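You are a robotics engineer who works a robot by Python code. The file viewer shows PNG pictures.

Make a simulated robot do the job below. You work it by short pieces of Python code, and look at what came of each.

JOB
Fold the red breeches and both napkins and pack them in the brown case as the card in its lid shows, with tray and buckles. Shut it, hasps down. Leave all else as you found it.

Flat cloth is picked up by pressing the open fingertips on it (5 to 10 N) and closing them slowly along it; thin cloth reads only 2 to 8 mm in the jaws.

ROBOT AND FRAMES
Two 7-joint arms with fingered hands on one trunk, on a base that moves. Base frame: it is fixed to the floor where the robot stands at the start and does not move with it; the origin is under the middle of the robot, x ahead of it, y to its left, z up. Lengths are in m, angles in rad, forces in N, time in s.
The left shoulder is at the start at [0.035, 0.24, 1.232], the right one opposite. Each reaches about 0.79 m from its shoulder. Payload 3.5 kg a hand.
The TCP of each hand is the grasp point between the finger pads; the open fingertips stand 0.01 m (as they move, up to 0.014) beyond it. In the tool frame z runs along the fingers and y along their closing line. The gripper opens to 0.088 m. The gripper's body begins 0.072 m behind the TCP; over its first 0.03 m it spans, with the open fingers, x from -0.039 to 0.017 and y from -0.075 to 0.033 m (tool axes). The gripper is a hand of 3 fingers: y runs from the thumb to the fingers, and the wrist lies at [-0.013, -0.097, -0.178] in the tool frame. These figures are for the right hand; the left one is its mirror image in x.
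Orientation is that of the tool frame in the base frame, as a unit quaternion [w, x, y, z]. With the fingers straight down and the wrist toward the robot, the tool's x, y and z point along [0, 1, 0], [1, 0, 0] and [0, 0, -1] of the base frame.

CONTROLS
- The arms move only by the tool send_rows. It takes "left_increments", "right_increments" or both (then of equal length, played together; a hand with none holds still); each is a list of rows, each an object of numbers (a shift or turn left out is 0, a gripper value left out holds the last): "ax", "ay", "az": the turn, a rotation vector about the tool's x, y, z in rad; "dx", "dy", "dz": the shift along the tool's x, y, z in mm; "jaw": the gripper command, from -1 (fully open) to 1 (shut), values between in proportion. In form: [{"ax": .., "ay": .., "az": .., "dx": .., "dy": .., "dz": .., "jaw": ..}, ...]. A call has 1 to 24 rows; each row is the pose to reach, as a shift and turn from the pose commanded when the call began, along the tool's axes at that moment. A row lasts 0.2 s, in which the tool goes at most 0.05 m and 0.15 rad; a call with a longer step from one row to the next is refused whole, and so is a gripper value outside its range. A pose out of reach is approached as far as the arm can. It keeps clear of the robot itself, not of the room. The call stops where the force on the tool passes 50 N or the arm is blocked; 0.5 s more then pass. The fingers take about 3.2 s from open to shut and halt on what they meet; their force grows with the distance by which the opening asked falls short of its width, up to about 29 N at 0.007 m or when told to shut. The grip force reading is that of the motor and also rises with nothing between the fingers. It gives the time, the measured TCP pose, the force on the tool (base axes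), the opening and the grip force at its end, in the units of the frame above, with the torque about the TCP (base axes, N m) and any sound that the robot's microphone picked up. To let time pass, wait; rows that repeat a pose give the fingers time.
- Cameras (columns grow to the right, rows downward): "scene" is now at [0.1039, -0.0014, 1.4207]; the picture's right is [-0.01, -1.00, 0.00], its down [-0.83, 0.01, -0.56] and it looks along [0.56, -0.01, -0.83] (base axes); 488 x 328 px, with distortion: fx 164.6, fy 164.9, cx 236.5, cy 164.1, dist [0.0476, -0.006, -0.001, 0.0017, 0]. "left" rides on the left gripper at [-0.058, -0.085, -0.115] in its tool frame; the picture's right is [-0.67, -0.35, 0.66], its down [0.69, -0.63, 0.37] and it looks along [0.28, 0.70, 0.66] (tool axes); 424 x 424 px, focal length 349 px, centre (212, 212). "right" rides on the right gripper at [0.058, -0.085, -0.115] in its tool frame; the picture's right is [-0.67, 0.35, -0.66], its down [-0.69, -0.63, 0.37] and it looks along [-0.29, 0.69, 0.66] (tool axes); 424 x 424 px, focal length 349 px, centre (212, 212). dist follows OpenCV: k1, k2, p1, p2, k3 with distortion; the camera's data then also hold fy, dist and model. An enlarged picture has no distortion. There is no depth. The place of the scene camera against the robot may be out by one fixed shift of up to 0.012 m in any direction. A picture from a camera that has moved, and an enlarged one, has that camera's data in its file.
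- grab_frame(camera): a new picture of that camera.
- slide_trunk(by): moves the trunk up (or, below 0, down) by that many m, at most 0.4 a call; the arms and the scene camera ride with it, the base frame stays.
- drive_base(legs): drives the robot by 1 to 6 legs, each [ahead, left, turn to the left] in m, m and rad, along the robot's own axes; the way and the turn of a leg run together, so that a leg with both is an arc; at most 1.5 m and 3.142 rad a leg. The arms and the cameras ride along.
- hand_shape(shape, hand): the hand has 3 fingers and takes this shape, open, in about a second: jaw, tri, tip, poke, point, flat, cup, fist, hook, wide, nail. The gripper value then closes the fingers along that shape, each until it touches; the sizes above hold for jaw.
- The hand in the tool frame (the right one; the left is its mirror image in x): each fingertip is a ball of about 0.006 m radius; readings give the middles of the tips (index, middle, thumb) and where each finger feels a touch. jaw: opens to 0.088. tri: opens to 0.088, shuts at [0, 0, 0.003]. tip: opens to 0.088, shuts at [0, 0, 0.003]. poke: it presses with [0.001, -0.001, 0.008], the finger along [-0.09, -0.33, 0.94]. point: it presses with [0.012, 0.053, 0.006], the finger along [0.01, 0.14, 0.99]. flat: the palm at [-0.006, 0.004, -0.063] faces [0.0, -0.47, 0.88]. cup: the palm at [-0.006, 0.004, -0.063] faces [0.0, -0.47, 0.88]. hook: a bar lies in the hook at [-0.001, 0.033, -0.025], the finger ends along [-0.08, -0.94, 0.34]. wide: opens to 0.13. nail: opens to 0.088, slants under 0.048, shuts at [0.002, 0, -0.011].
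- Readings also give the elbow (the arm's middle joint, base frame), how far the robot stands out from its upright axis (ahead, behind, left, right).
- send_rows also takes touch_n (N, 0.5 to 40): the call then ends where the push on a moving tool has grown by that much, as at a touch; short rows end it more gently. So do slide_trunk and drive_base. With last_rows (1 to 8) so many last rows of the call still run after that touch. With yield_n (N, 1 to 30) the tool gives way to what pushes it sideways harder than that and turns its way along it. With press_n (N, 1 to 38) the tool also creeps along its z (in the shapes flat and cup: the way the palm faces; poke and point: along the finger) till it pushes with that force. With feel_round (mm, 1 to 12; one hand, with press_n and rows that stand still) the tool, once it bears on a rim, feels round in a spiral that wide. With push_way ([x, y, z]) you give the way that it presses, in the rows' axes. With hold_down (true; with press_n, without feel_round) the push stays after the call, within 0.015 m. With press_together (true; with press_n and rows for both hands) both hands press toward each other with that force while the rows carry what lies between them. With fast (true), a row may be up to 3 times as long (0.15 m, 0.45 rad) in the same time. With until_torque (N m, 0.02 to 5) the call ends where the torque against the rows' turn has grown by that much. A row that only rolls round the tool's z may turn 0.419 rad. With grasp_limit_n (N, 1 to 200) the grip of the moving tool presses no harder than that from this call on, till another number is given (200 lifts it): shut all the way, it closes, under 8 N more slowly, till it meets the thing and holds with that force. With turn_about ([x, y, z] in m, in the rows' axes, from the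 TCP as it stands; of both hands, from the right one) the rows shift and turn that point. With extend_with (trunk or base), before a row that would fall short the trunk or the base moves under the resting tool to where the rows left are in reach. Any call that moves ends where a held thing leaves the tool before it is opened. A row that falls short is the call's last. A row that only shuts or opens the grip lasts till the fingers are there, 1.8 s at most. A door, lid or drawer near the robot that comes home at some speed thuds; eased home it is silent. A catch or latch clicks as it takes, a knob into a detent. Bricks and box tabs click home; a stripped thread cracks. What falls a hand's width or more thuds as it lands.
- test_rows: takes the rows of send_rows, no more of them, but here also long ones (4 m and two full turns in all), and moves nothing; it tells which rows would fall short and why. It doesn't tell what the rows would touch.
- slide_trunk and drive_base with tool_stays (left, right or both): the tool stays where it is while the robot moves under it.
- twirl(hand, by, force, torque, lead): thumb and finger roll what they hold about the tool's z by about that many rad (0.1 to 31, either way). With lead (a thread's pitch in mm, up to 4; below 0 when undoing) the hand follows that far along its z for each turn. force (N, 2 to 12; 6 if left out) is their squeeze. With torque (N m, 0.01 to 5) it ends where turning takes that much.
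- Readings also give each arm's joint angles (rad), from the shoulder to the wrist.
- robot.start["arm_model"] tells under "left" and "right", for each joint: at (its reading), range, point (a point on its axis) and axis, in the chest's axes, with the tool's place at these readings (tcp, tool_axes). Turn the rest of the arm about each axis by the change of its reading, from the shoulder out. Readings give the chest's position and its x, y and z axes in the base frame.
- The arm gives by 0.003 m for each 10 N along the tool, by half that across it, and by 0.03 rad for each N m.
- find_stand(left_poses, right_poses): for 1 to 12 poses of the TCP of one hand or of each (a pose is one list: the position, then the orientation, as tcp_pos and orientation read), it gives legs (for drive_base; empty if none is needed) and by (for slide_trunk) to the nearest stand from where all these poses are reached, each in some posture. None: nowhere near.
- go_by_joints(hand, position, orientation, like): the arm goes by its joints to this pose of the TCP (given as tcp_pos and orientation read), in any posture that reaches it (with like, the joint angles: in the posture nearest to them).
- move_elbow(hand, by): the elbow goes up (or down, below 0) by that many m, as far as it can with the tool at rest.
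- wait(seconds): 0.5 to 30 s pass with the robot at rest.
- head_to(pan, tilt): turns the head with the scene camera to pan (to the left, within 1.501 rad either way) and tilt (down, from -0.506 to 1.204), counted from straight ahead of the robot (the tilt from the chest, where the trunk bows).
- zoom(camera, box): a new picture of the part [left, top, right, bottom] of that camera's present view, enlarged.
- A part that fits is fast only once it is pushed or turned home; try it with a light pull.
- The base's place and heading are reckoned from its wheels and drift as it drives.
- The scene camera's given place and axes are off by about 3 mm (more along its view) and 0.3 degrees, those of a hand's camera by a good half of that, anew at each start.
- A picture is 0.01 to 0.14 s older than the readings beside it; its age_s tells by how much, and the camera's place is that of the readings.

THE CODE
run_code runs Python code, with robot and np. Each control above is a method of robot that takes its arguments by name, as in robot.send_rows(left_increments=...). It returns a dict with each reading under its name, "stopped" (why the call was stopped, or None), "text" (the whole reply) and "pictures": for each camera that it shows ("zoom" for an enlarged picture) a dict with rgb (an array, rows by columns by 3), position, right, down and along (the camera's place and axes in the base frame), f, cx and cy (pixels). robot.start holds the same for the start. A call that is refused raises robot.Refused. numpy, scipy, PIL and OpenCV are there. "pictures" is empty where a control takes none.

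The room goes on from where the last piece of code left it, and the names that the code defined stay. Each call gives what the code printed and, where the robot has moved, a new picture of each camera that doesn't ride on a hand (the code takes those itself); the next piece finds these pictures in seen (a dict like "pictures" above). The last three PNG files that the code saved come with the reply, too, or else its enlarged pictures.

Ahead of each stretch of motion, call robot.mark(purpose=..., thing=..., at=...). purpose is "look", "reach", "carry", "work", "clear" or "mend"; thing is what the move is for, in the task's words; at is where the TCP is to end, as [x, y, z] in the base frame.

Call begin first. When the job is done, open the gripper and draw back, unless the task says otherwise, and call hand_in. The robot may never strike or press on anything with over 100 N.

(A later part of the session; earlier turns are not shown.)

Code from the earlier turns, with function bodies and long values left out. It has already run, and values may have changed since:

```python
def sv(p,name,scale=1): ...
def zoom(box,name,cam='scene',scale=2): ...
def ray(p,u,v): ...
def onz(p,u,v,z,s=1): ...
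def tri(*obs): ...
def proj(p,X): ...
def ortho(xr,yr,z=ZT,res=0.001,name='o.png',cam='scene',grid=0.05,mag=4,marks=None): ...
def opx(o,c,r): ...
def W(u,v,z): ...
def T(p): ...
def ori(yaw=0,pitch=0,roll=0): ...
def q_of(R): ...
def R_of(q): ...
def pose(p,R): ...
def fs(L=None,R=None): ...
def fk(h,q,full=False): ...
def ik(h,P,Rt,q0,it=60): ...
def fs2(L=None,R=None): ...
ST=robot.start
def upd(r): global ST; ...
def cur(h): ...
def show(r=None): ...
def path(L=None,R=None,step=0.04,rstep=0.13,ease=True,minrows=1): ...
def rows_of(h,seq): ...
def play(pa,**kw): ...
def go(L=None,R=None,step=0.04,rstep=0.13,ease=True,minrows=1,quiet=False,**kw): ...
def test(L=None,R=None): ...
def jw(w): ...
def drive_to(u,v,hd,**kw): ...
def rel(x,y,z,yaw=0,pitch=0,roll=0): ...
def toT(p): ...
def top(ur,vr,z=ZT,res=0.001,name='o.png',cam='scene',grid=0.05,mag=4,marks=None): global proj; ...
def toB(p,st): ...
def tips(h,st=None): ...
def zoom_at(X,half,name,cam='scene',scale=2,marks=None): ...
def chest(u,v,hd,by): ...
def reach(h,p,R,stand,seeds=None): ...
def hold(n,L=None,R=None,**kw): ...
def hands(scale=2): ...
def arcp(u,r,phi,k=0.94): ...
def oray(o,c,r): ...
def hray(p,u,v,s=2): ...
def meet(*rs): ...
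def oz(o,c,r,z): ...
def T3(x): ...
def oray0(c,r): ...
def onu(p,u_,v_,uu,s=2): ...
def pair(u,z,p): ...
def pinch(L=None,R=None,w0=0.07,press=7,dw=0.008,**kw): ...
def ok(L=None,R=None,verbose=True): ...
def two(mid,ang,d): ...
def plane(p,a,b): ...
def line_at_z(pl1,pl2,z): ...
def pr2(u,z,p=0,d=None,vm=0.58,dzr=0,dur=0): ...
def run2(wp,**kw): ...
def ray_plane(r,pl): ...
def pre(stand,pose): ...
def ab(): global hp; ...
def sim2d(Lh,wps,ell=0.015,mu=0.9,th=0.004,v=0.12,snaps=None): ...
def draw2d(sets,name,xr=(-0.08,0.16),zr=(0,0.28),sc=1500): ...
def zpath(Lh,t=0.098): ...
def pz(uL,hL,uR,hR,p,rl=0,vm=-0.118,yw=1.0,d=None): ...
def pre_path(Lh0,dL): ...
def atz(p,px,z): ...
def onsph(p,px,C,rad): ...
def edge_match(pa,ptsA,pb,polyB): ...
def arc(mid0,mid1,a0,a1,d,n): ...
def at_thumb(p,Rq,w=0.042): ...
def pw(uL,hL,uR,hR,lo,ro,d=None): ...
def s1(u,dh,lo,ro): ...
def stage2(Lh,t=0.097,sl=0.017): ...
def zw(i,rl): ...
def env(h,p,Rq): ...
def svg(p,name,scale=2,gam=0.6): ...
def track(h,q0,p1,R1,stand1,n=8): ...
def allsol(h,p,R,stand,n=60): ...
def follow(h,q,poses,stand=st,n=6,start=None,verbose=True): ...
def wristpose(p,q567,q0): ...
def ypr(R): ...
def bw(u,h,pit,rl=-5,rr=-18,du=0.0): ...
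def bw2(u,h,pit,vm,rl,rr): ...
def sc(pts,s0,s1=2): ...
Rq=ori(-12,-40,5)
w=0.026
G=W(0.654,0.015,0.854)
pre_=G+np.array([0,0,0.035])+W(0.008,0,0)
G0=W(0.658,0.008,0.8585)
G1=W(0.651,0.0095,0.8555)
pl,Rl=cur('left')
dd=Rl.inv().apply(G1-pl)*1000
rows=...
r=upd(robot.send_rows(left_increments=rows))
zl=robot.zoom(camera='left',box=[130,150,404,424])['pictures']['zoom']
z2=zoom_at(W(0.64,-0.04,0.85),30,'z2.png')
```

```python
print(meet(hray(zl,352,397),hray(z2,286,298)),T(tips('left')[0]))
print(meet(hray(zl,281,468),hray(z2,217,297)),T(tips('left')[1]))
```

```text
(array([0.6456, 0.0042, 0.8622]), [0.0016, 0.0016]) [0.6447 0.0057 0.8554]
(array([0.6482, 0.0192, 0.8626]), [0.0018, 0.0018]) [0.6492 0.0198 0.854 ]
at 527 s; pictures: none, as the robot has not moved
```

```python
Rq=ori(-10,-38,5)
G0=W(0.658,0.009,0.848);G1=W(0.650,0.0105,0.8445)
robot.mark(purpose='mend',thing='blue napkin',at=G1.tolist())
seq=[(W(0.652,0.010,0.861),Rq,jw(w)),(W(0.657,0.009,0.865),Rq,jw(w)),(W(0.660,0.009,0.865),Rq,jw(w)),(W(0.660,0.009,0.862),Rq,jw(w)),(W(0.659,0.009,0.855),Rq,jw(w)),(G0,Rq,jw(w)),(G0,Rq,jw(w))]
r=upd(robot.send_rows(left_increments=rows_of('left',seq)));show(r)
print([T(x).round(3) for x in tips('left')],ST['left_force'])
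zl=robot.zoom(camera='left',box=[130,150,404,424])['pictures']['zoom'];svg(zl,'zl.png',2,0.6)
z2=zoom_at(W(0.64,-0.04,0.85),30,'z2.png');svg(z2,'z2.png',2,0.6)
```

```text
t 528.5 stopped: None
  left T [0.6582 0.0092 0.8487] ypr [ -9.6 -38.    4.9] F [-1.5, 1.0, -0.3] w 0.0259 g 0.0 elb [0.47 0.18 1.12] q [ 1.71  0.03 -1.77  0.38  2.41 -1.64  1.11]
  right T [ 0.6345 -0.2152  0.9899] ypr [  0.2 -22.   -5.4] F [0.8, 0.6, 0.3] w 0.0224 g 0.0 elb [ 0.36 -0.34  1.25] q [ 1.91  1.13 -1.76  1.54  2.08 -1.38  1.05]
  base [0.1014 0.0974] -6.4 chest [0.1205 0.0928 1.1424] bow 0.151 trunk [-0.22, 0.235] out [0.65, 0.26, 0.31, 0.48]
  > left joints allow a turn about the tool's z of: [0.524, 0.0]
  > stops so far: 1
[array([0.67 , 0.003, 0.834]), array([0.673, 0.017, 0.836]), array([0.641, 0.012, 0.859])] [-1.5, 1.0, -0.3]
at 528 s; pictures: scene, zl.png, z2.png
```

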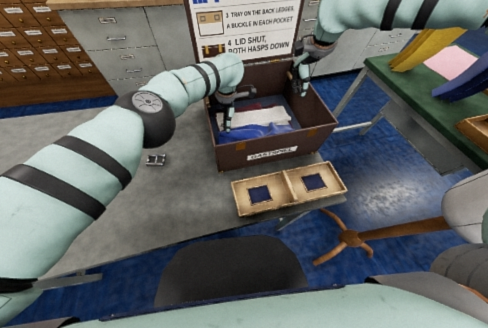

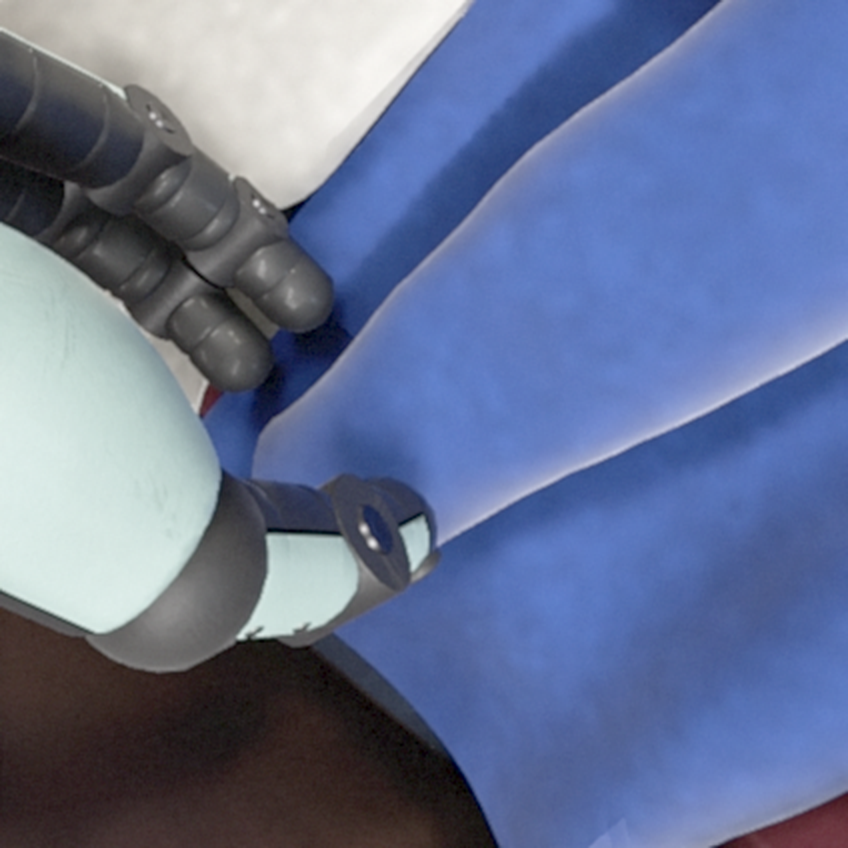

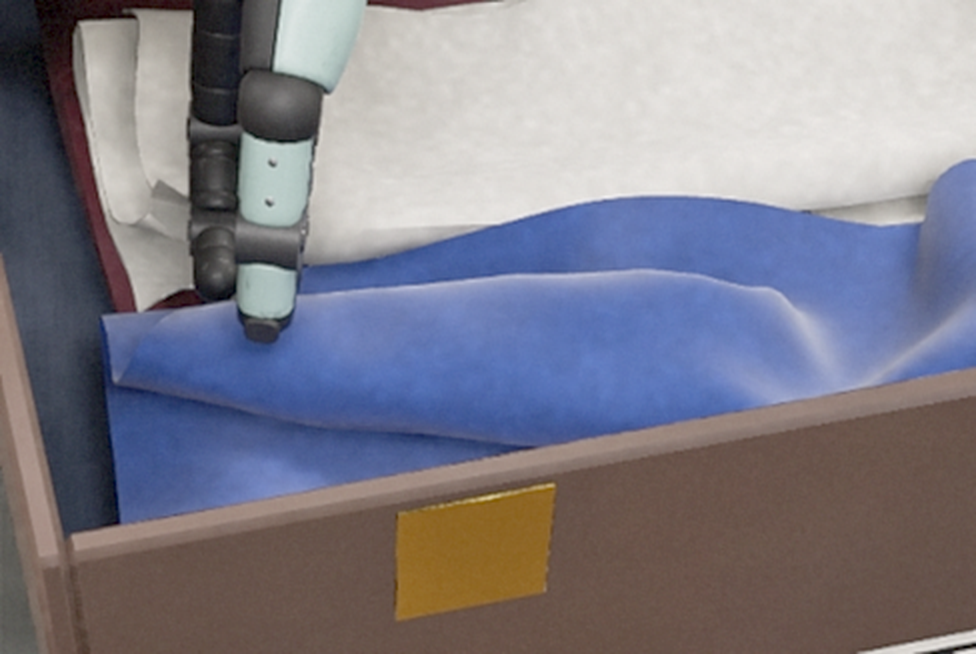

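```python
G1=W(0.649,0.0105,0.8435)
seq=[(W(0.654,0.0095,0.8475),Rq,jw(w)),(W(0.651,0.010,0.846),Rq,1.0),(W(0.650,0.0105,0.8445),Rq,1.0)]+[(G1,Rq,1.0)]*5
robot.mark(purpose='mend',thing='blue napkin',at=G1.tolist())
r=upd(robot.send_rows(left_increments=rows_of('left',seq)));show(r);print(ST['left_fingertips'])
zl=robot.zoom(camera='left',box=[130,150,404,424])['pictures']['zoom'];svg(zl,'zl.png',2,0.6)
z2=zoom_at(W(0.64,-0.04,0.85),30,'z2.png');svg(z2,'z2.png',2,0.6)
```

```text
t 531.0 stopped: None
  left T [0.6477 0.0112 0.8433] ypr [-10.3 -38.    5.1] F [-1.5, 0.5, -1.0] w 0.0 g 28.8 elb [0.48 0.2  1.12] q [ 1.72  0.11 -1.78  0.58  2.38 -1.57  1.18]
  right T [ 0.6345 -0.2153  0.99  ] ypr [  0.2 -21.9  -5.3] F [0.2, 0.1, -0.9] w 0.0224 g 0.0 elb [ 0.36 -0.34  1.25] q [ 1.91  1.13 -1.76  1.54  2.08 -1.38  1.05]
  base [0.1014 0.0974] -6.4 chest [0.1205 0.0928 1.1424] bow 0.151 trunk [-0.22, 0.235] out [0.64, 0.26, 0.31, 0.48]
  > left_mean force: [-1.07, -0.19, -0.38]
  > right_mean force: [0.55, 0.36, -0.1]
  > left joints allow a turn about the tool's z of: [0.698, -0.175]
  > stops so far: 1
[[-0.0044, -0.0008, 0.0021], [0.0098, 0.0014, 0.0037], [0.003, -0.0067, 0.0033]]
at 531 s; pictures: scene, zl.png, z2.png
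```

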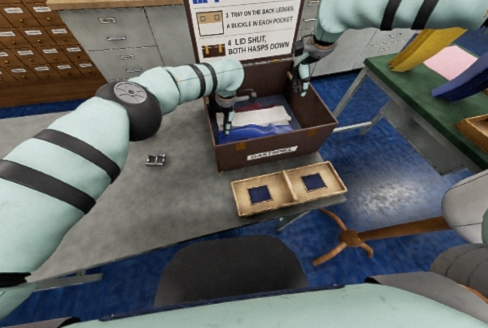

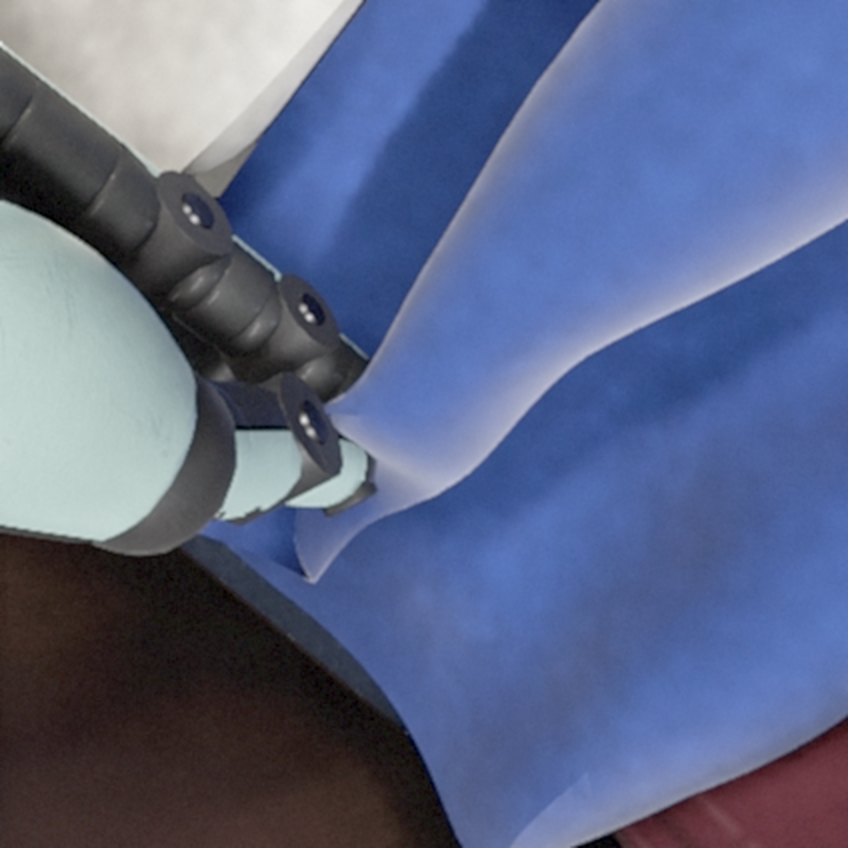

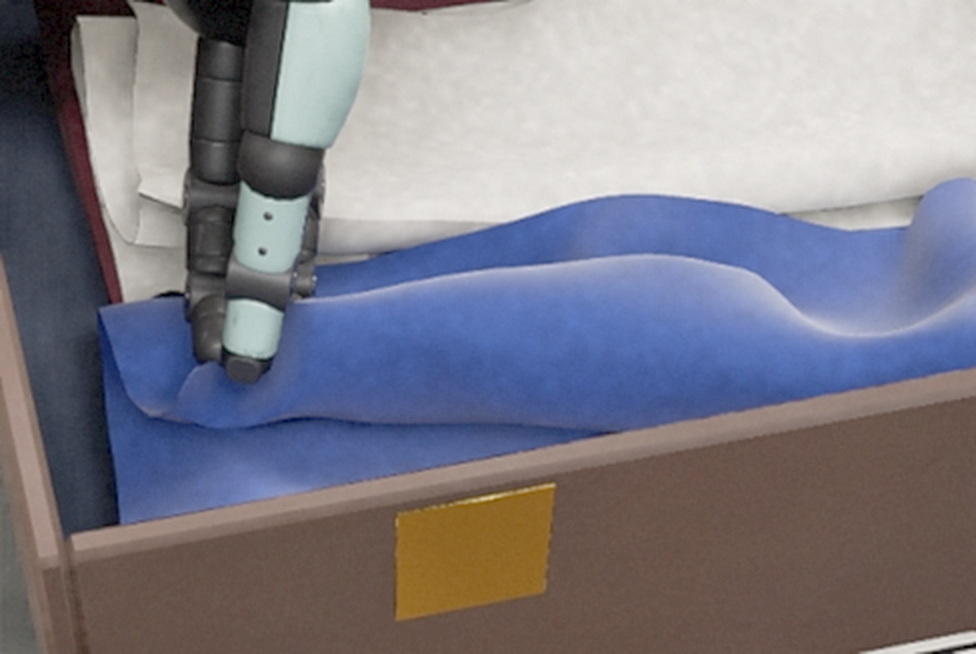

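```python
Lw=[(W(0.637,0.016,0.868),ori(-7,-35,6)),(W(0.603,0.026,0.872),ori(-2,-30,8))]
print(env('left',*Lw[-1]))
if ok(L=Lw):
    robot.mark(purpose='mend',thing='blue napkin',at=Lw[-1][0].tolist())
    go(L=Lw,step=0.012)
    zl=robot.grab_frame(camera='left')['pictures']['left'];svg(zl,'zl.png',2.2,0.7)
    z2=zoom_at(W(0.64,-0.09,0.84),42,'z2.png');svg(z2,'z2.png',2.2,0.7)
    tr=top((0.5,0.85),(-0.33,0.1),z=0.832,name='tr.png',res=0.0006,cam='right',mag=1)
```

```text
{'cam': ([0.584, -0.051, 1.005], 0.022), 'body1': ([0.575, 0.052, 0.976], 0), 'body2': ([0.573, -0.004, 0.968], 0), 'flange': ([0.606, 0.019, 1.015], 0.042), 'wrist': ([0.608, 0.01, 1.074], 0.05), 'thumb': ([0.582, 0.018, 0.935], 0)}
t 533.3 stopped: None
  left T [0.6028 0.026  0.8721] ypr [ -1.7 -29.9   7.9] F [-0.4, -0.4, -0.2] w 0.0 g 29.1 elb [0.49 0.25 1.2 ] q [ 1.92  0.35 -1.9   1.25  2.21 -1.37  1.67]
  right T [ 0.6346 -0.2153  0.9899] ypr [  0.2 -22.   -5.2] F [0.4, -0.2, 1.0] w 0.0224 g 0.0 elb [ 0.36 -0.34  1.25] q [ 1.91  1.13 -1.76  1.54  2.08 -1.38  1.05]
  base [0.1014 0.0974] -6.4 chest [0.1206 0.0929 1.1424] bow 0.151 trunk [-0.22, 0.235] out [0.62, 0.26, 0.3, 0.48]
  > left joints allow a turn about the tool's z of: [1.745, -0.698]
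  > stops so far: 1
at 533 s; pictures: scene, zl.png, z2.png, tr.png
```

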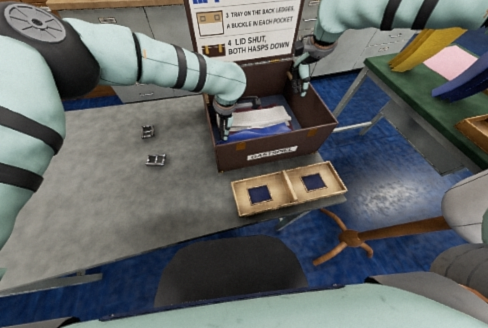

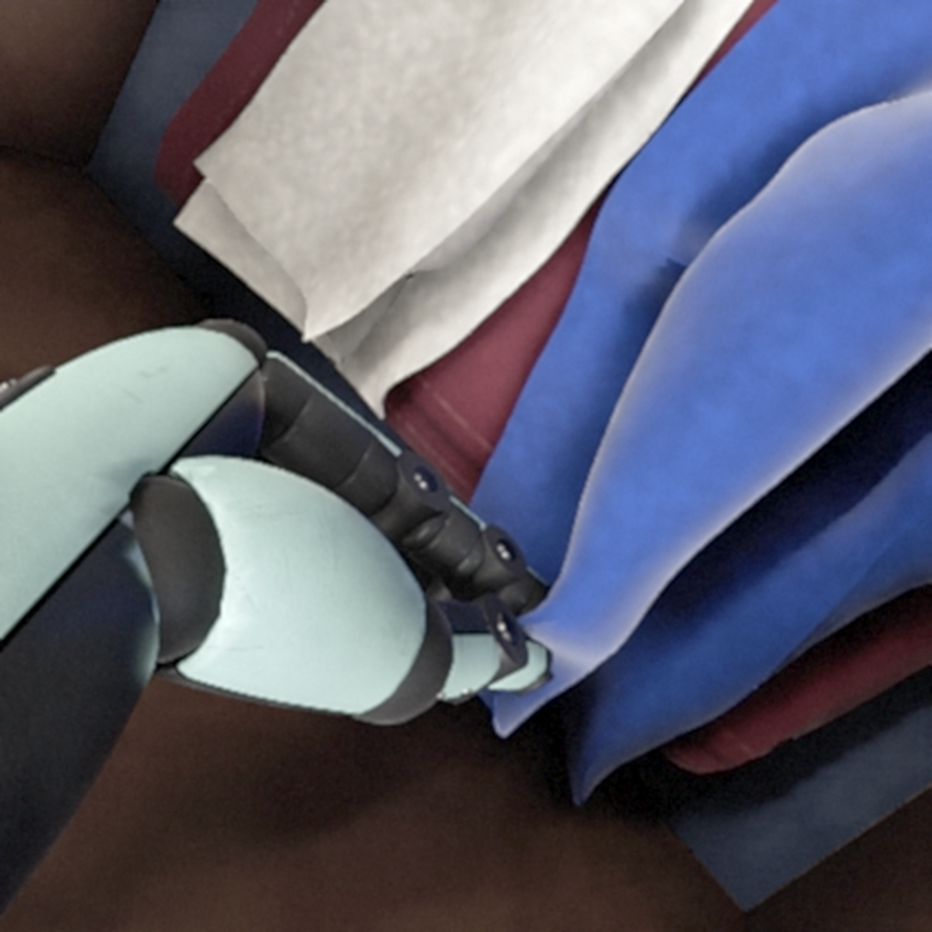

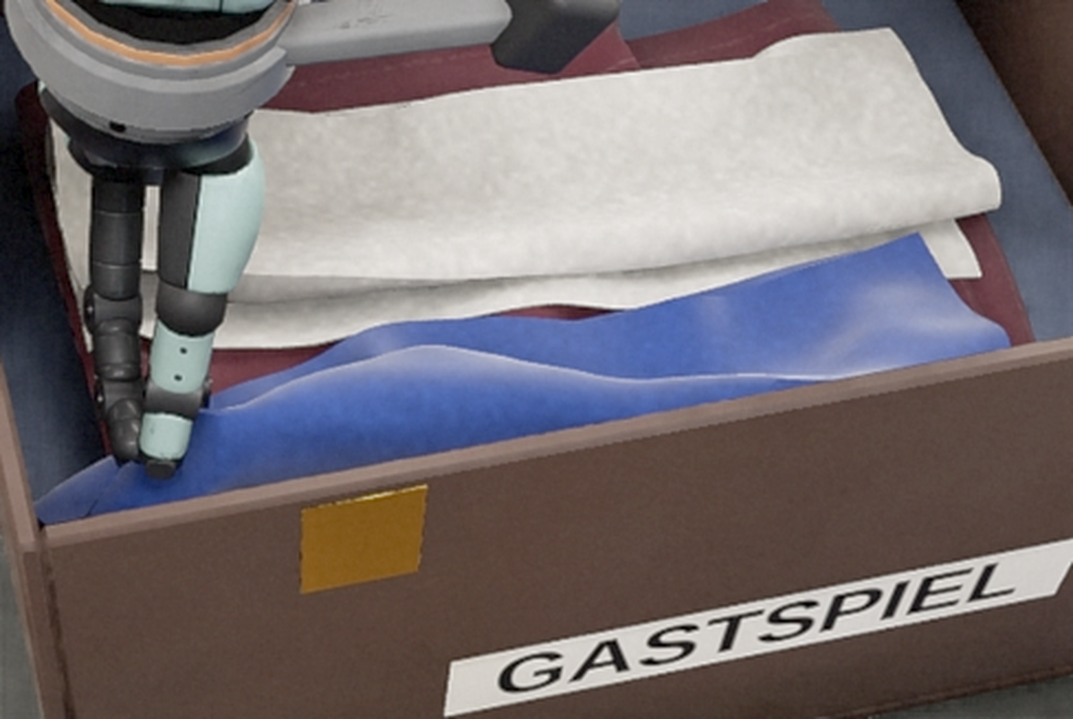

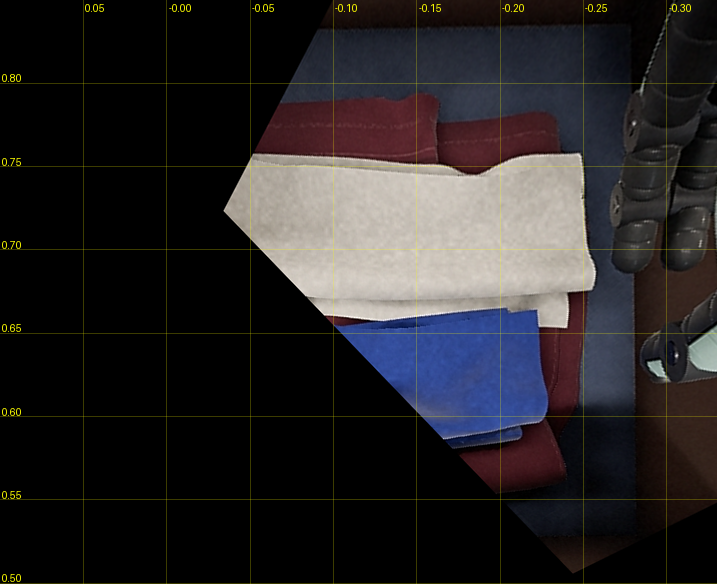

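```python
tl=top((0.5,0.75),(-0.16,0.1),z=0.83,name='tl.png',res=0.0003,cam='left',mag=2,grid=0.02)
zl2=robot.zoom(camera='left',box=[190,180,424,414])['pictures']['zoom'];svg(zl2,'zl2.png',2.2,0.45)
z5=zoom_at(W(0.61,0.0,0.86),22,'z5.png');svg(z5,'z5.png',2,0.5)
```

```text
at 533 s; pictures: tl.png, zl2.png, z5.png
```

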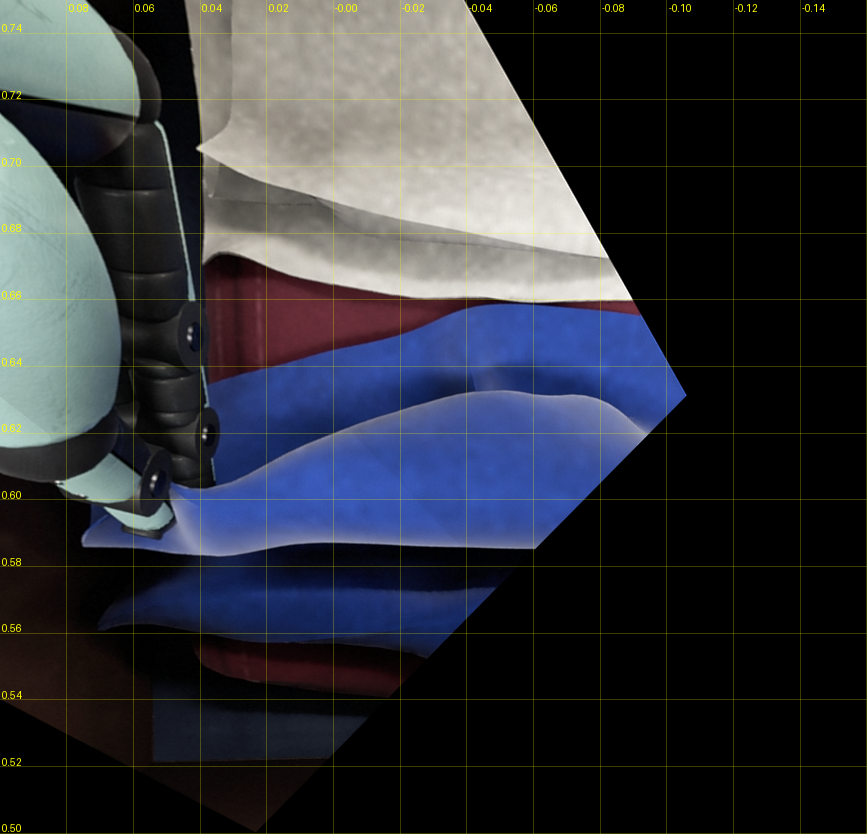

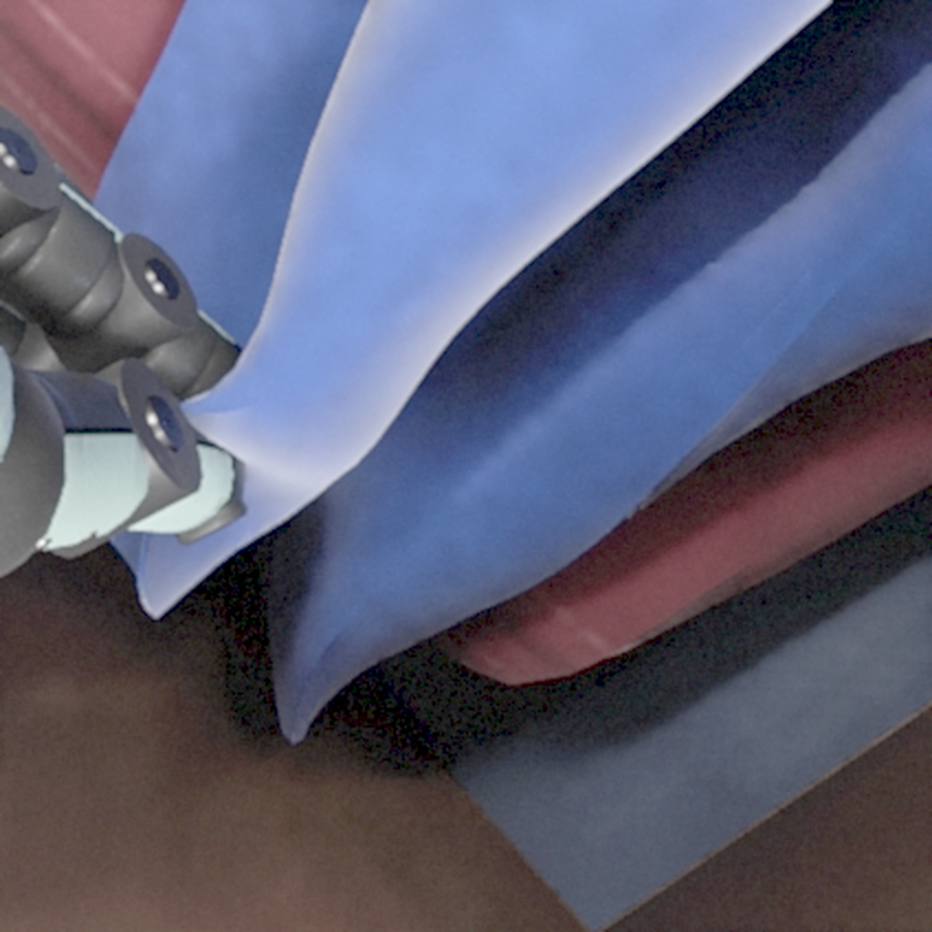

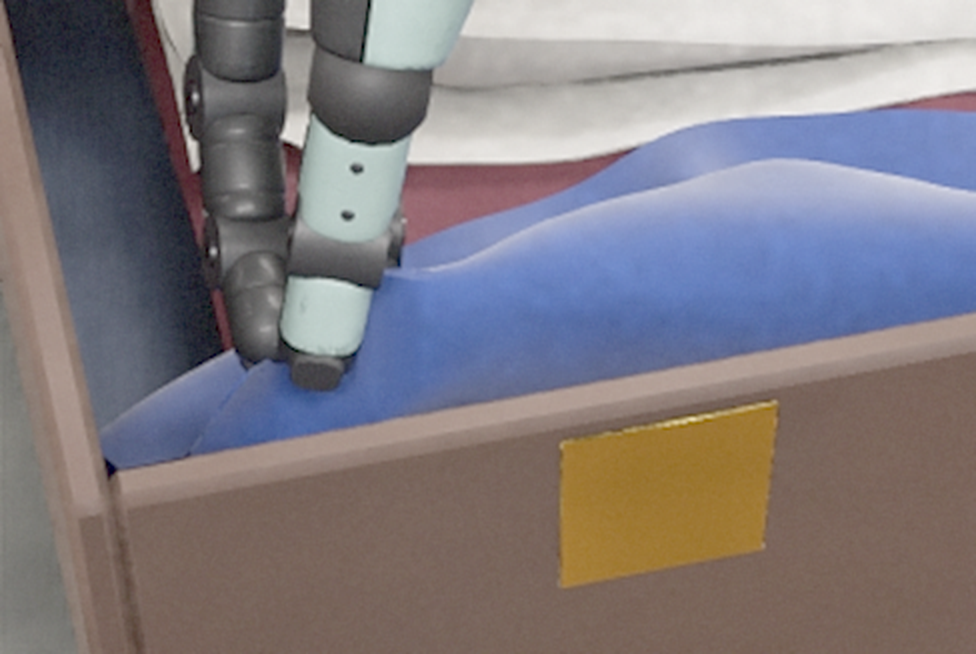

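```python
Lw=[(W(0.630,0.018,0.90),ori(0,-15,5)),(W(0.672,0.008,0.918),ori(0,4,4))]
print(env('left',*Lw[-1]))
if ok(L=Lw):
    robot.mark(purpose='mend',thing='blue napkin',at=Lw[-1][0].tolist())
    go(L=Lw,step=0.014,rstep=0.09)
    zl=robot.grab_frame(camera='left')['pictures']['left'];svg(zl,'zl.png',2.2,0.7)
    z2=zoom_at(W(0.64,-0.09,0.86),46,'z2.png');svg(z2,'z2.png',2.2,0.7)
    zr=robot.grab_frame(camera='right')['pictures']['right'];svg(zr,'zr.png',2.2,0.7)
```

```text
{'cam': ([0.579, -0.057, 1.022], 0.022), 'body1': ([0.592, 0.042, 0.987], 0), 'body2': ([0.592, -0.014, 0.983], 0), 'flange': ([0.594, 0.013, 1.038], 0.042), 'wrist': ([0.563, 0.009, 1.089], 0.05), 'thumb': ([0.619, 0.005, 0.959], 0)}
t 535.3 stopped: None
  left T [0.6721 0.0077 0.9176] ypr [-0.1  4.1  4.1] F [-1.3, -0.7, -0.9] w 0.0 g 29.0 elb [0.48 0.23 1.26] q [ 2.12  0.33 -2.09  1.46  1.59 -1.13  2.16]
  right T [ 0.6346 -0.2153  0.9899] ypr [  0.2 -22.   -5.4] F [0.2, -1.6, 0.3] w 0.0224 g 0.1 elb [ 0.36 -0.34  1.25] q [ 1.91  1.13 -1.76  1.54  2.08 -1.38  1.05]
  base [0.1014 0.0974] -6.4 chest [0.1204 0.0928 1.1425] bow 0.151 trunk [-0.22, 0.235] out [0.62, 0.26, 0.3, 0.48]
  > left joints allow a turn about the tool's z of: [0.873, -0.698]
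  > stops so far: 1
at 535 s; pictures: scene, zl.png, z2.png, zr.png
```

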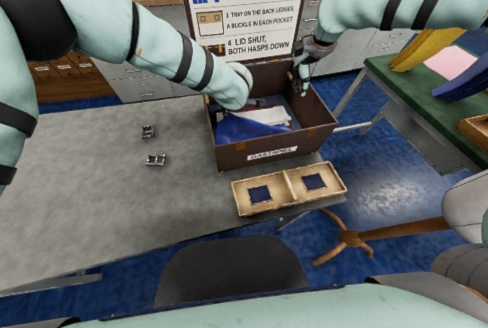

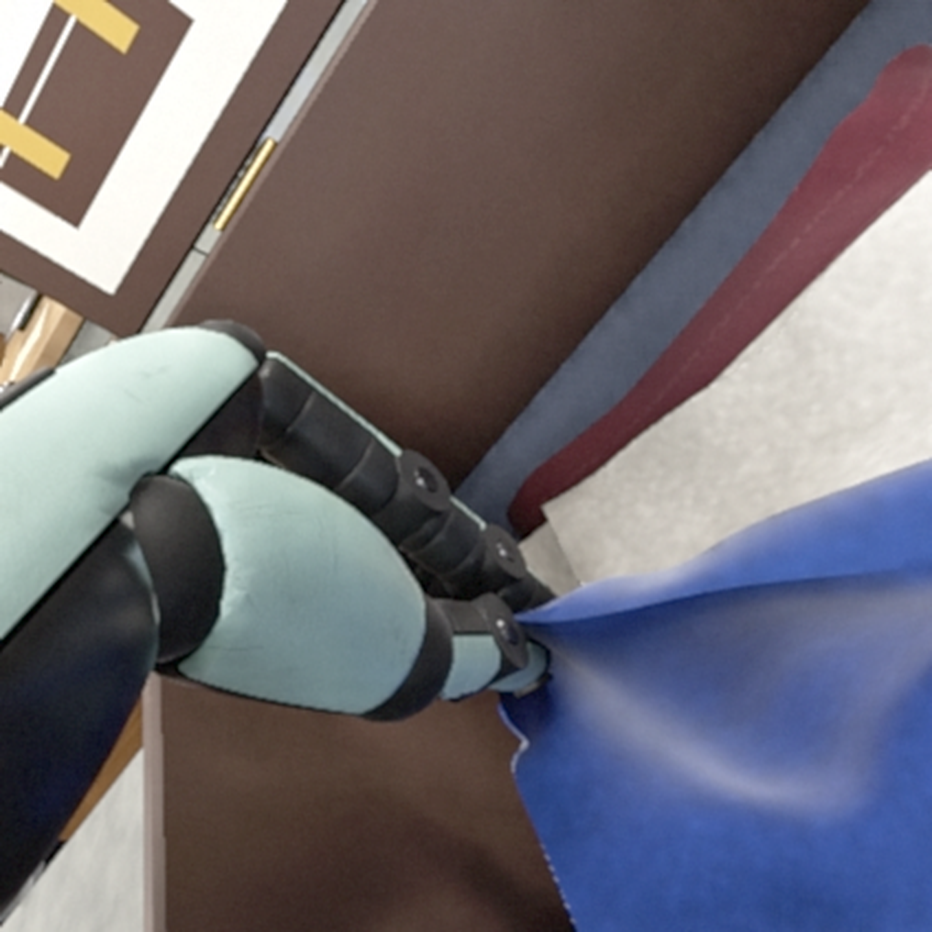

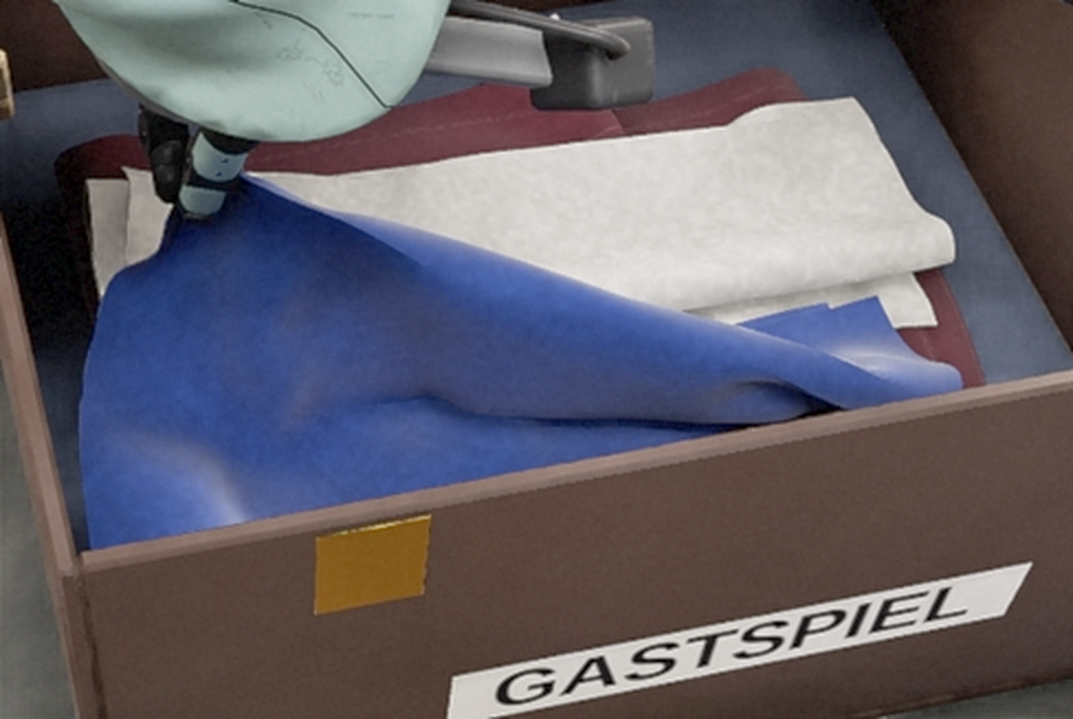

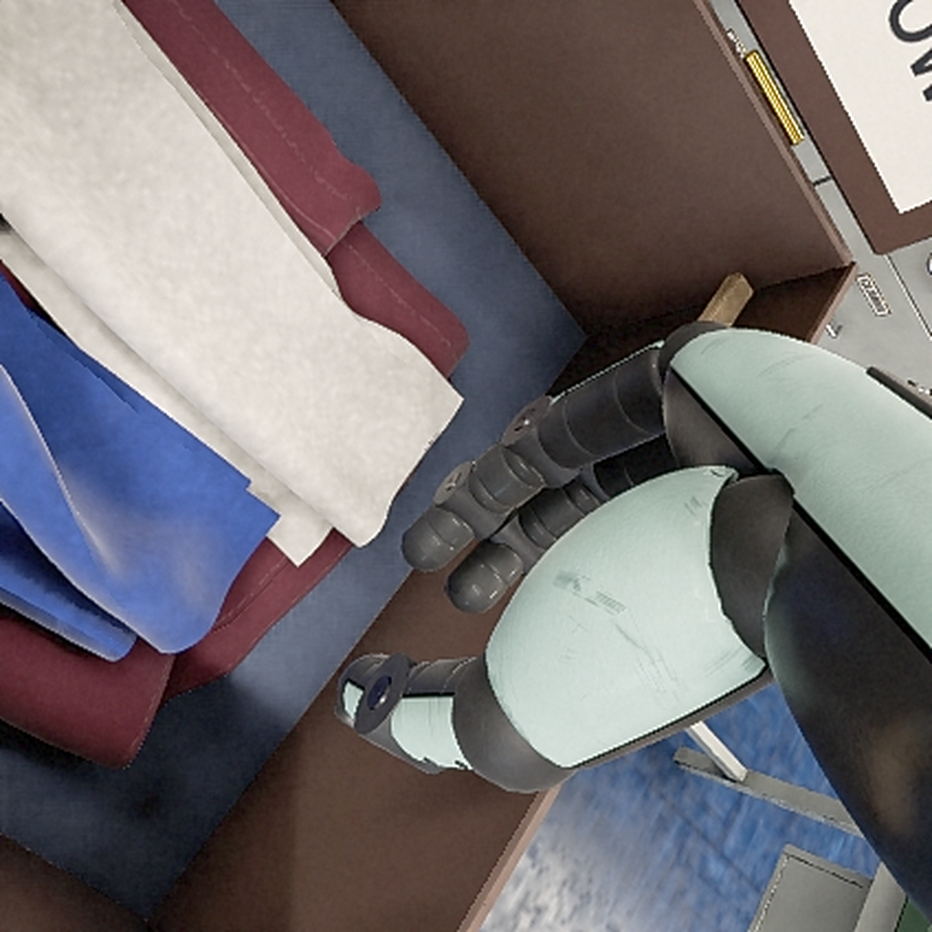

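```python
Lw=[(W(0.676,0.012,0.897),ori(0,14,5)),(W(0.645,0.015,0.884),ori(0,10,6)),(W(0.608,0.018,0.864),ori(0,-4,7))]
for x in Lw: print(env('left',*x))
if ok(L=Lw):
    robot.mark(purpose='mend',thing='blue napkin',at=Lw[-1][0].tolist())
    go(L=Lw,step=0.010,rstep=0.07)
    zl=robot.grab_frame(camera='left')['pictures']['left'];svg(zl,'zl.png',2.2,0.7)
    z2=zoom_at(W(0.64,-0.09,0.86),46,'z2.png');svg(z2,'z2.png',2.2,0.7)
    zr=robot.grab_frame(camera='right')['pictures']['right'];svg(zr,'zr.png',2.2,0.7)
```

```text
{'cam': ([0.566, -0.054, 0.983], 0.022), 'body1': ([0.586, 0.046, 0.952], 0), 'body2': ([0.586, -0.009, 0.947], 0), 'flange': ([0.579, 0.016, 1.002], 0.042), 'wrist': ([0.539, 0.012, 1.047], 0.05), 'thumb': ([0.617, 0.009, 0.928], 0)}
{'cam': ([0.541, -0.053, 0.976], 0.022), 'body1': ([0.559, 0.048, 0.946], 0), 'body2': ([0.559, -0.008, 0.94], 0), 'flange': ([0.555, 0.016, 0.996], 0.042), 'wrist': ([0.519, 0.011, 1.043], 0.05), 'thumb': ([0.588, 0.011, 0.919], 0)}
{'cam': ([0.531, -0.054, 0.977], 0.022), 'body1': ([0.538, 0.047, 0.945], 0), 'body2': ([0.538, -0.008, 0.938], 0), 'flange': ([0.548, 0.015, 0.994], 0.042), 'wrist': ([0.524, 0.008, 1.048], 0.05), 'thumb': ([0.561, 0.012, 0.912], 0)}
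t 538.3 stopped: None
  left T [0.6075 0.0184 0.8641] ypr [ 0.  -4.2  7.2] F [-1.7, -1.4, 0.8] w 0.0 g 29.2 elb [0.48 0.22 1.24] q [ 2.08  0.28 -2.1   1.56  1.66 -1.16  2.24]
  right T [ 0.6346 -0.2152  0.9898] ypr [  0.2 -22.   -5.4] F [-0.6, 0.0, 1.2] w 0.0224 g 0.0 elb [ 0.36 -0.34  1.25] q [ 1.9   1.13 -1.76  1.54  2.07 -1.38  1.05]
  base [0.1014 0.0974] -6.4 chest [0.1194 0.0929 1.1449] bow 0.148 trunk [-0.22, 0.235] out [0.62, 0.26, 0.3, 0.48]
  > left joints allow a turn about the tool's z of: [0.873, -0.524]
  > stops so far: 1
at 538 s; pictures: scene, zl.png, z2.png, zr.png
```

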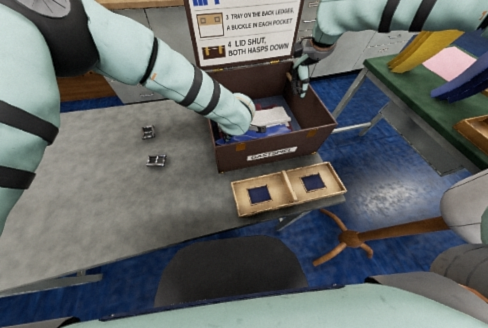

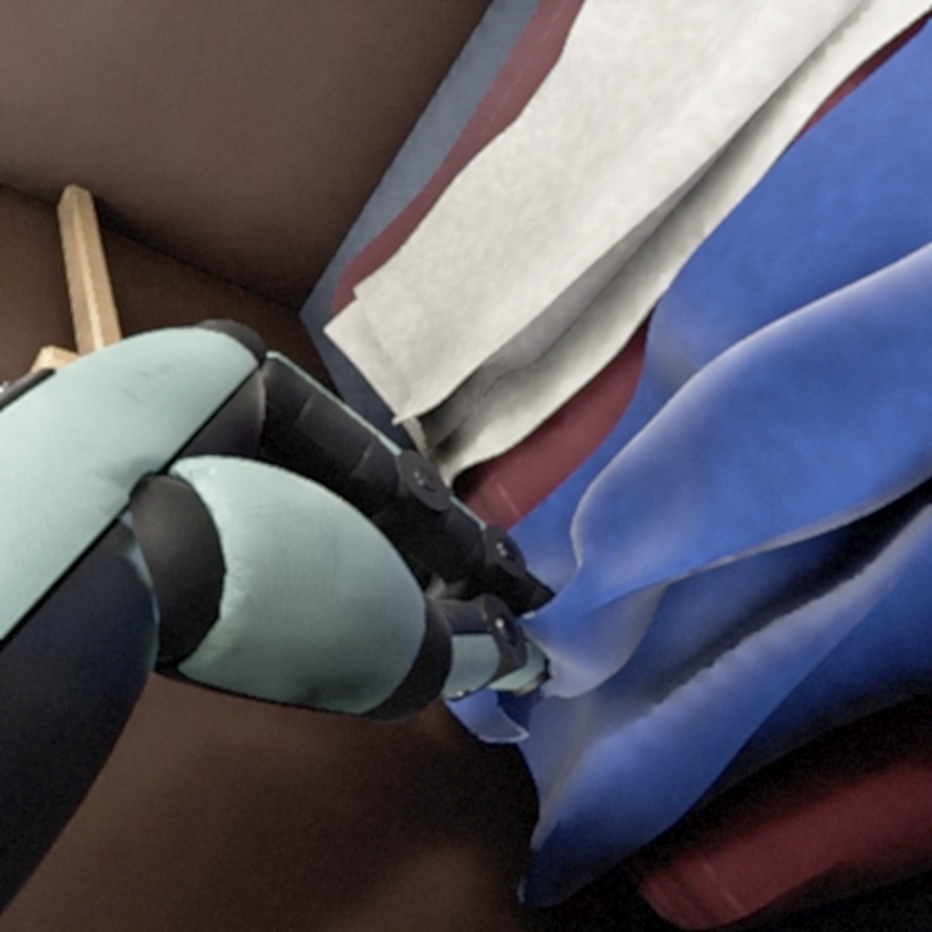

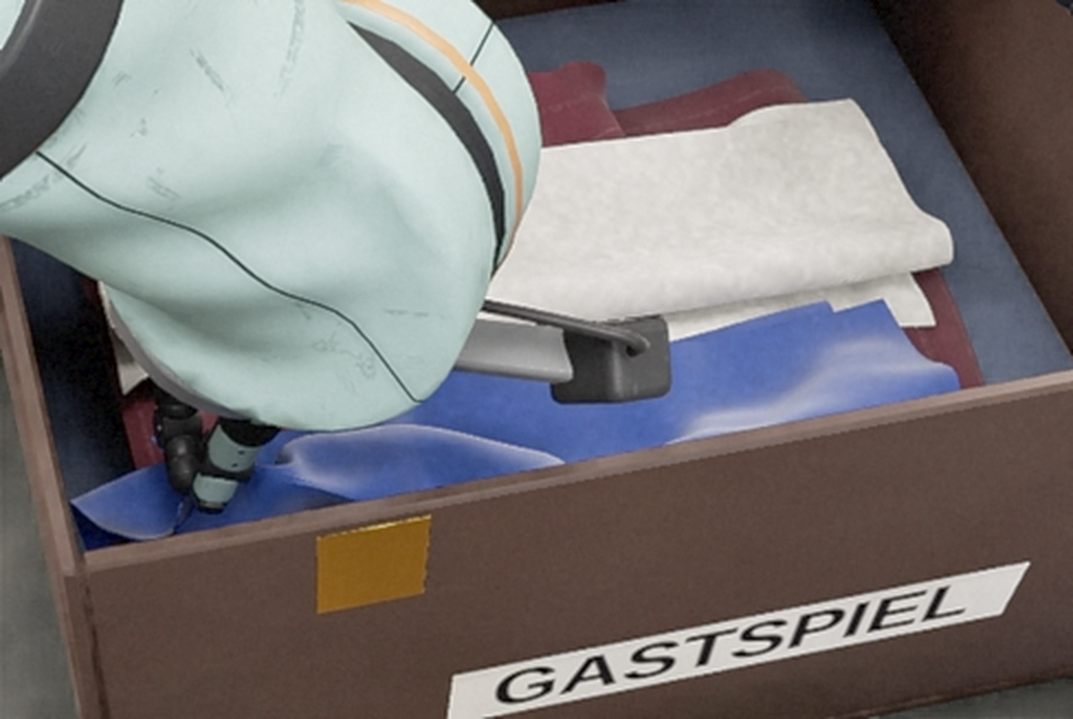

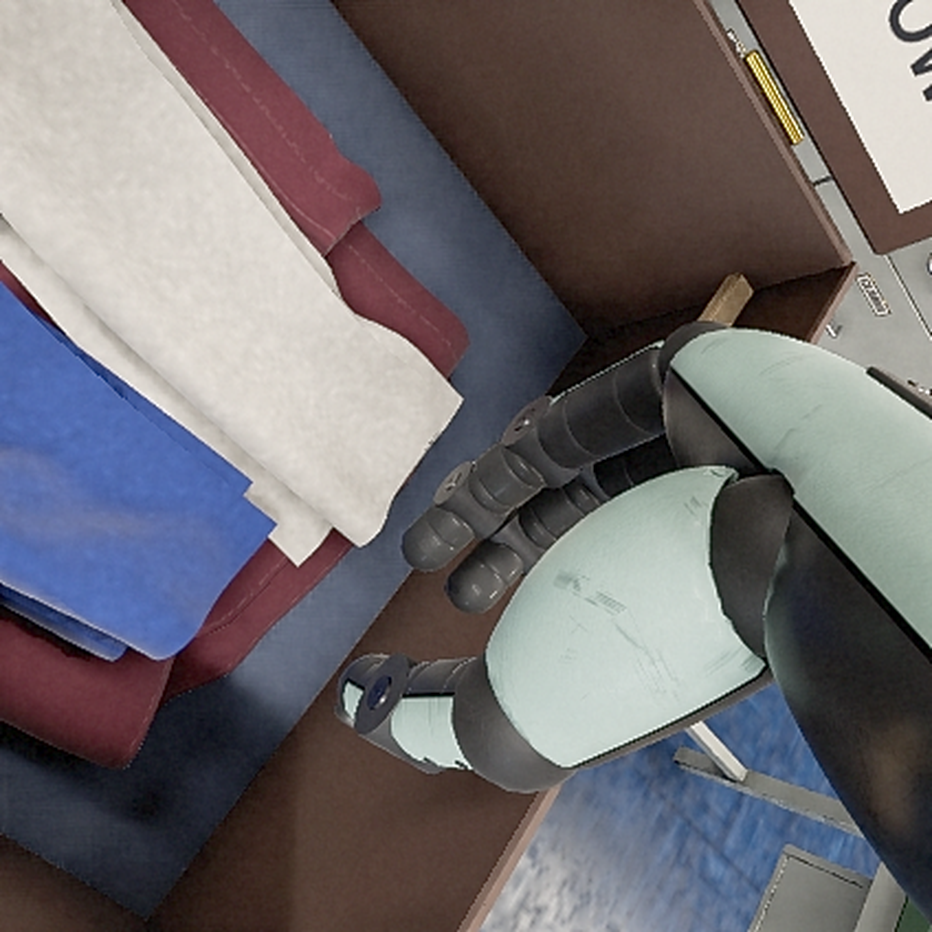

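```python
tl=top((0.5,0.75),(-0.16,0.1),z=0.83,name='tl.png',res=0.0003,cam='left',mag=2,grid=0.02)
z5=zoom_at(W(0.61,0.0,0.85),22,'z5.png');svg(z5,'z5.png',2,0.5)
tr=top((0.5,0.85),(-0.33,0.1),z=0.826,name='tr.png',res=0.0006,cam='right',mag=1)
```

```text
at 538 s; pictures: tl.png, z5.png, tr.png
```

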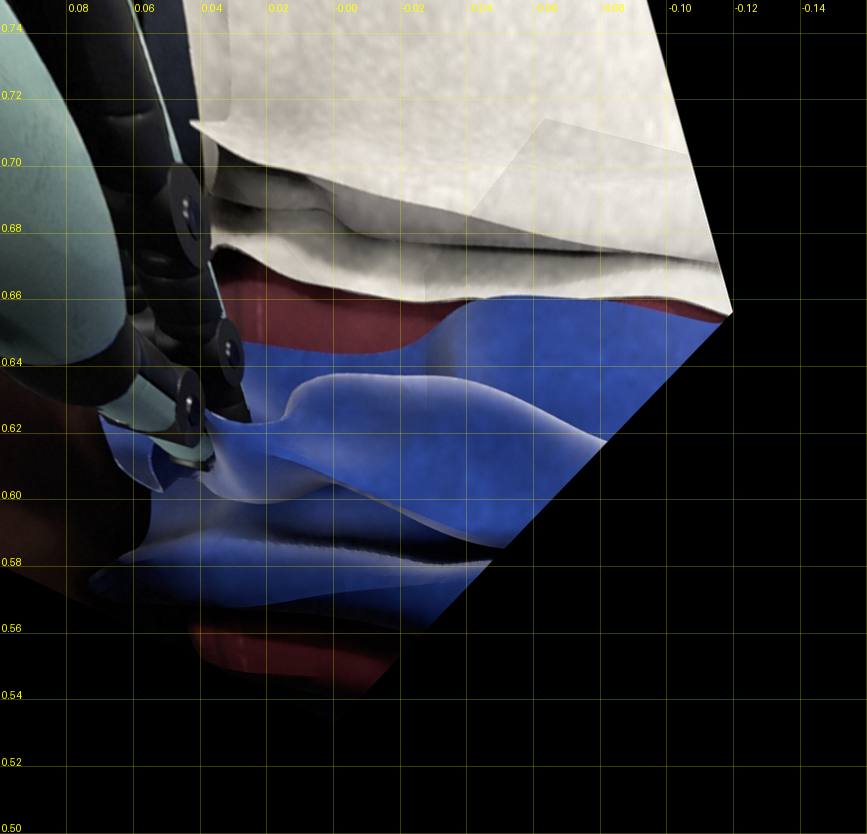

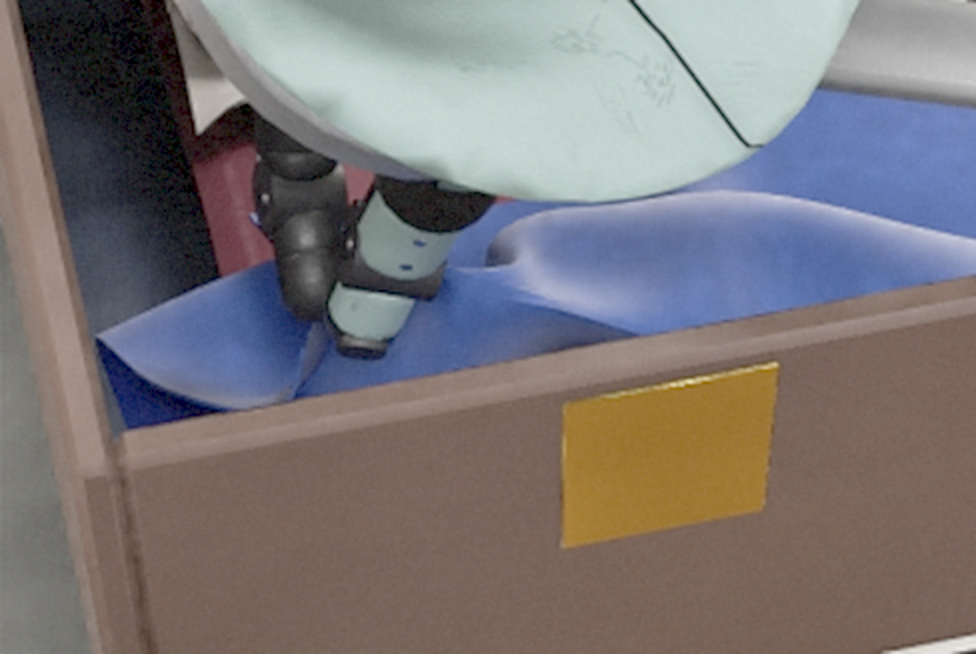

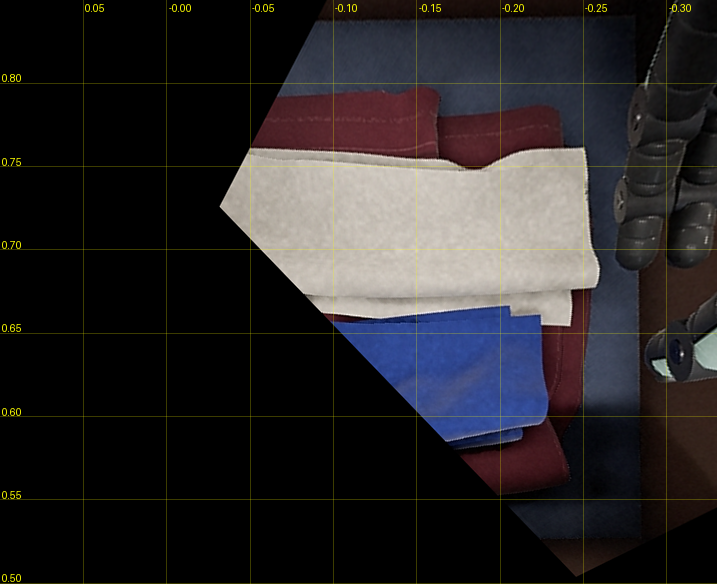

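```python
def at_fing(F,Rq,w): return W(*F)-Rq.apply([0.002,w/2+0.006,0.003])
R1=ori(0,-14,7);R2=ori(0,-24,7);R3=ori(0,-32,7);w=0.028
robot.mark(purpose='mend',thing='blue napkin',at=W(0.594,0.02,0.856).tolist())
go(L=[(W(0.594,0.020,0.856),R1)],step=0.008,rstep=0.07,quiet=True)
robot.mark(purpose='clear',thing='blue napkin',at=at_fing((0.582,0.021,0.849),R3,w).tolist())
seq=[(at_fing((0.598,0.021,0.852),ori(0,-14-4*i,7),w*(i+1)/4),ori(0,-14-4*i,7),jw(w)) for i in range(4)]
seq+=[(at_fing((0.598-0.005*(i+1),0.021,0.851),ori(0,-28-2*min(i,2),7),w),ori(0,-28-2*min(i,2),7),jw(w)) for i in range(4)]
r=upd(robot.send_rows(left_increments=rows_of('left',seq)));show(r)
zl=robot.grab_frame(camera='left')['pictures']['left'];svg(zl,'zl.png',2.2,0.55)
z2=zoom_at(W(0.64,-0.09,0.86),46,'z2.png');svg(z2,'z2.png',2.2,0.7)
```

```text
t 541.4 stopped: None
  left T [0.5623 0.0173 0.8636] ypr [  0.  -31.7   7. ] F [-0.8, 0.1, -0.7] w 0.0288 g 0.1 elb [0.49 0.24 1.21] q [ 1.93  0.35 -1.92  1.37  2.2  -1.31  1.79]
  right T [ 0.6344 -0.2152  0.99  ] ypr [  0.2 -22.   -5.2] F [-0.6, 0.0, 1.2] w 0.0224 g 0.0 elb [ 0.36 -0.34  1.25] q [ 1.9   1.13 -1.76  1.54  2.07 -1.38  1.05]
  base [0.1014 0.0974] -6.4 chest [0.1194 0.093  1.1449] bow 0.148 trunk [-0.22, 0.235] out [0.62, 0.26, 0.3, 0.48]
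  > left joints allow a turn about the tool's z of: [2.094, -1.047]
  > stops so far: 1
at 541 s; pictures: scene, zl.png, z2.png
```

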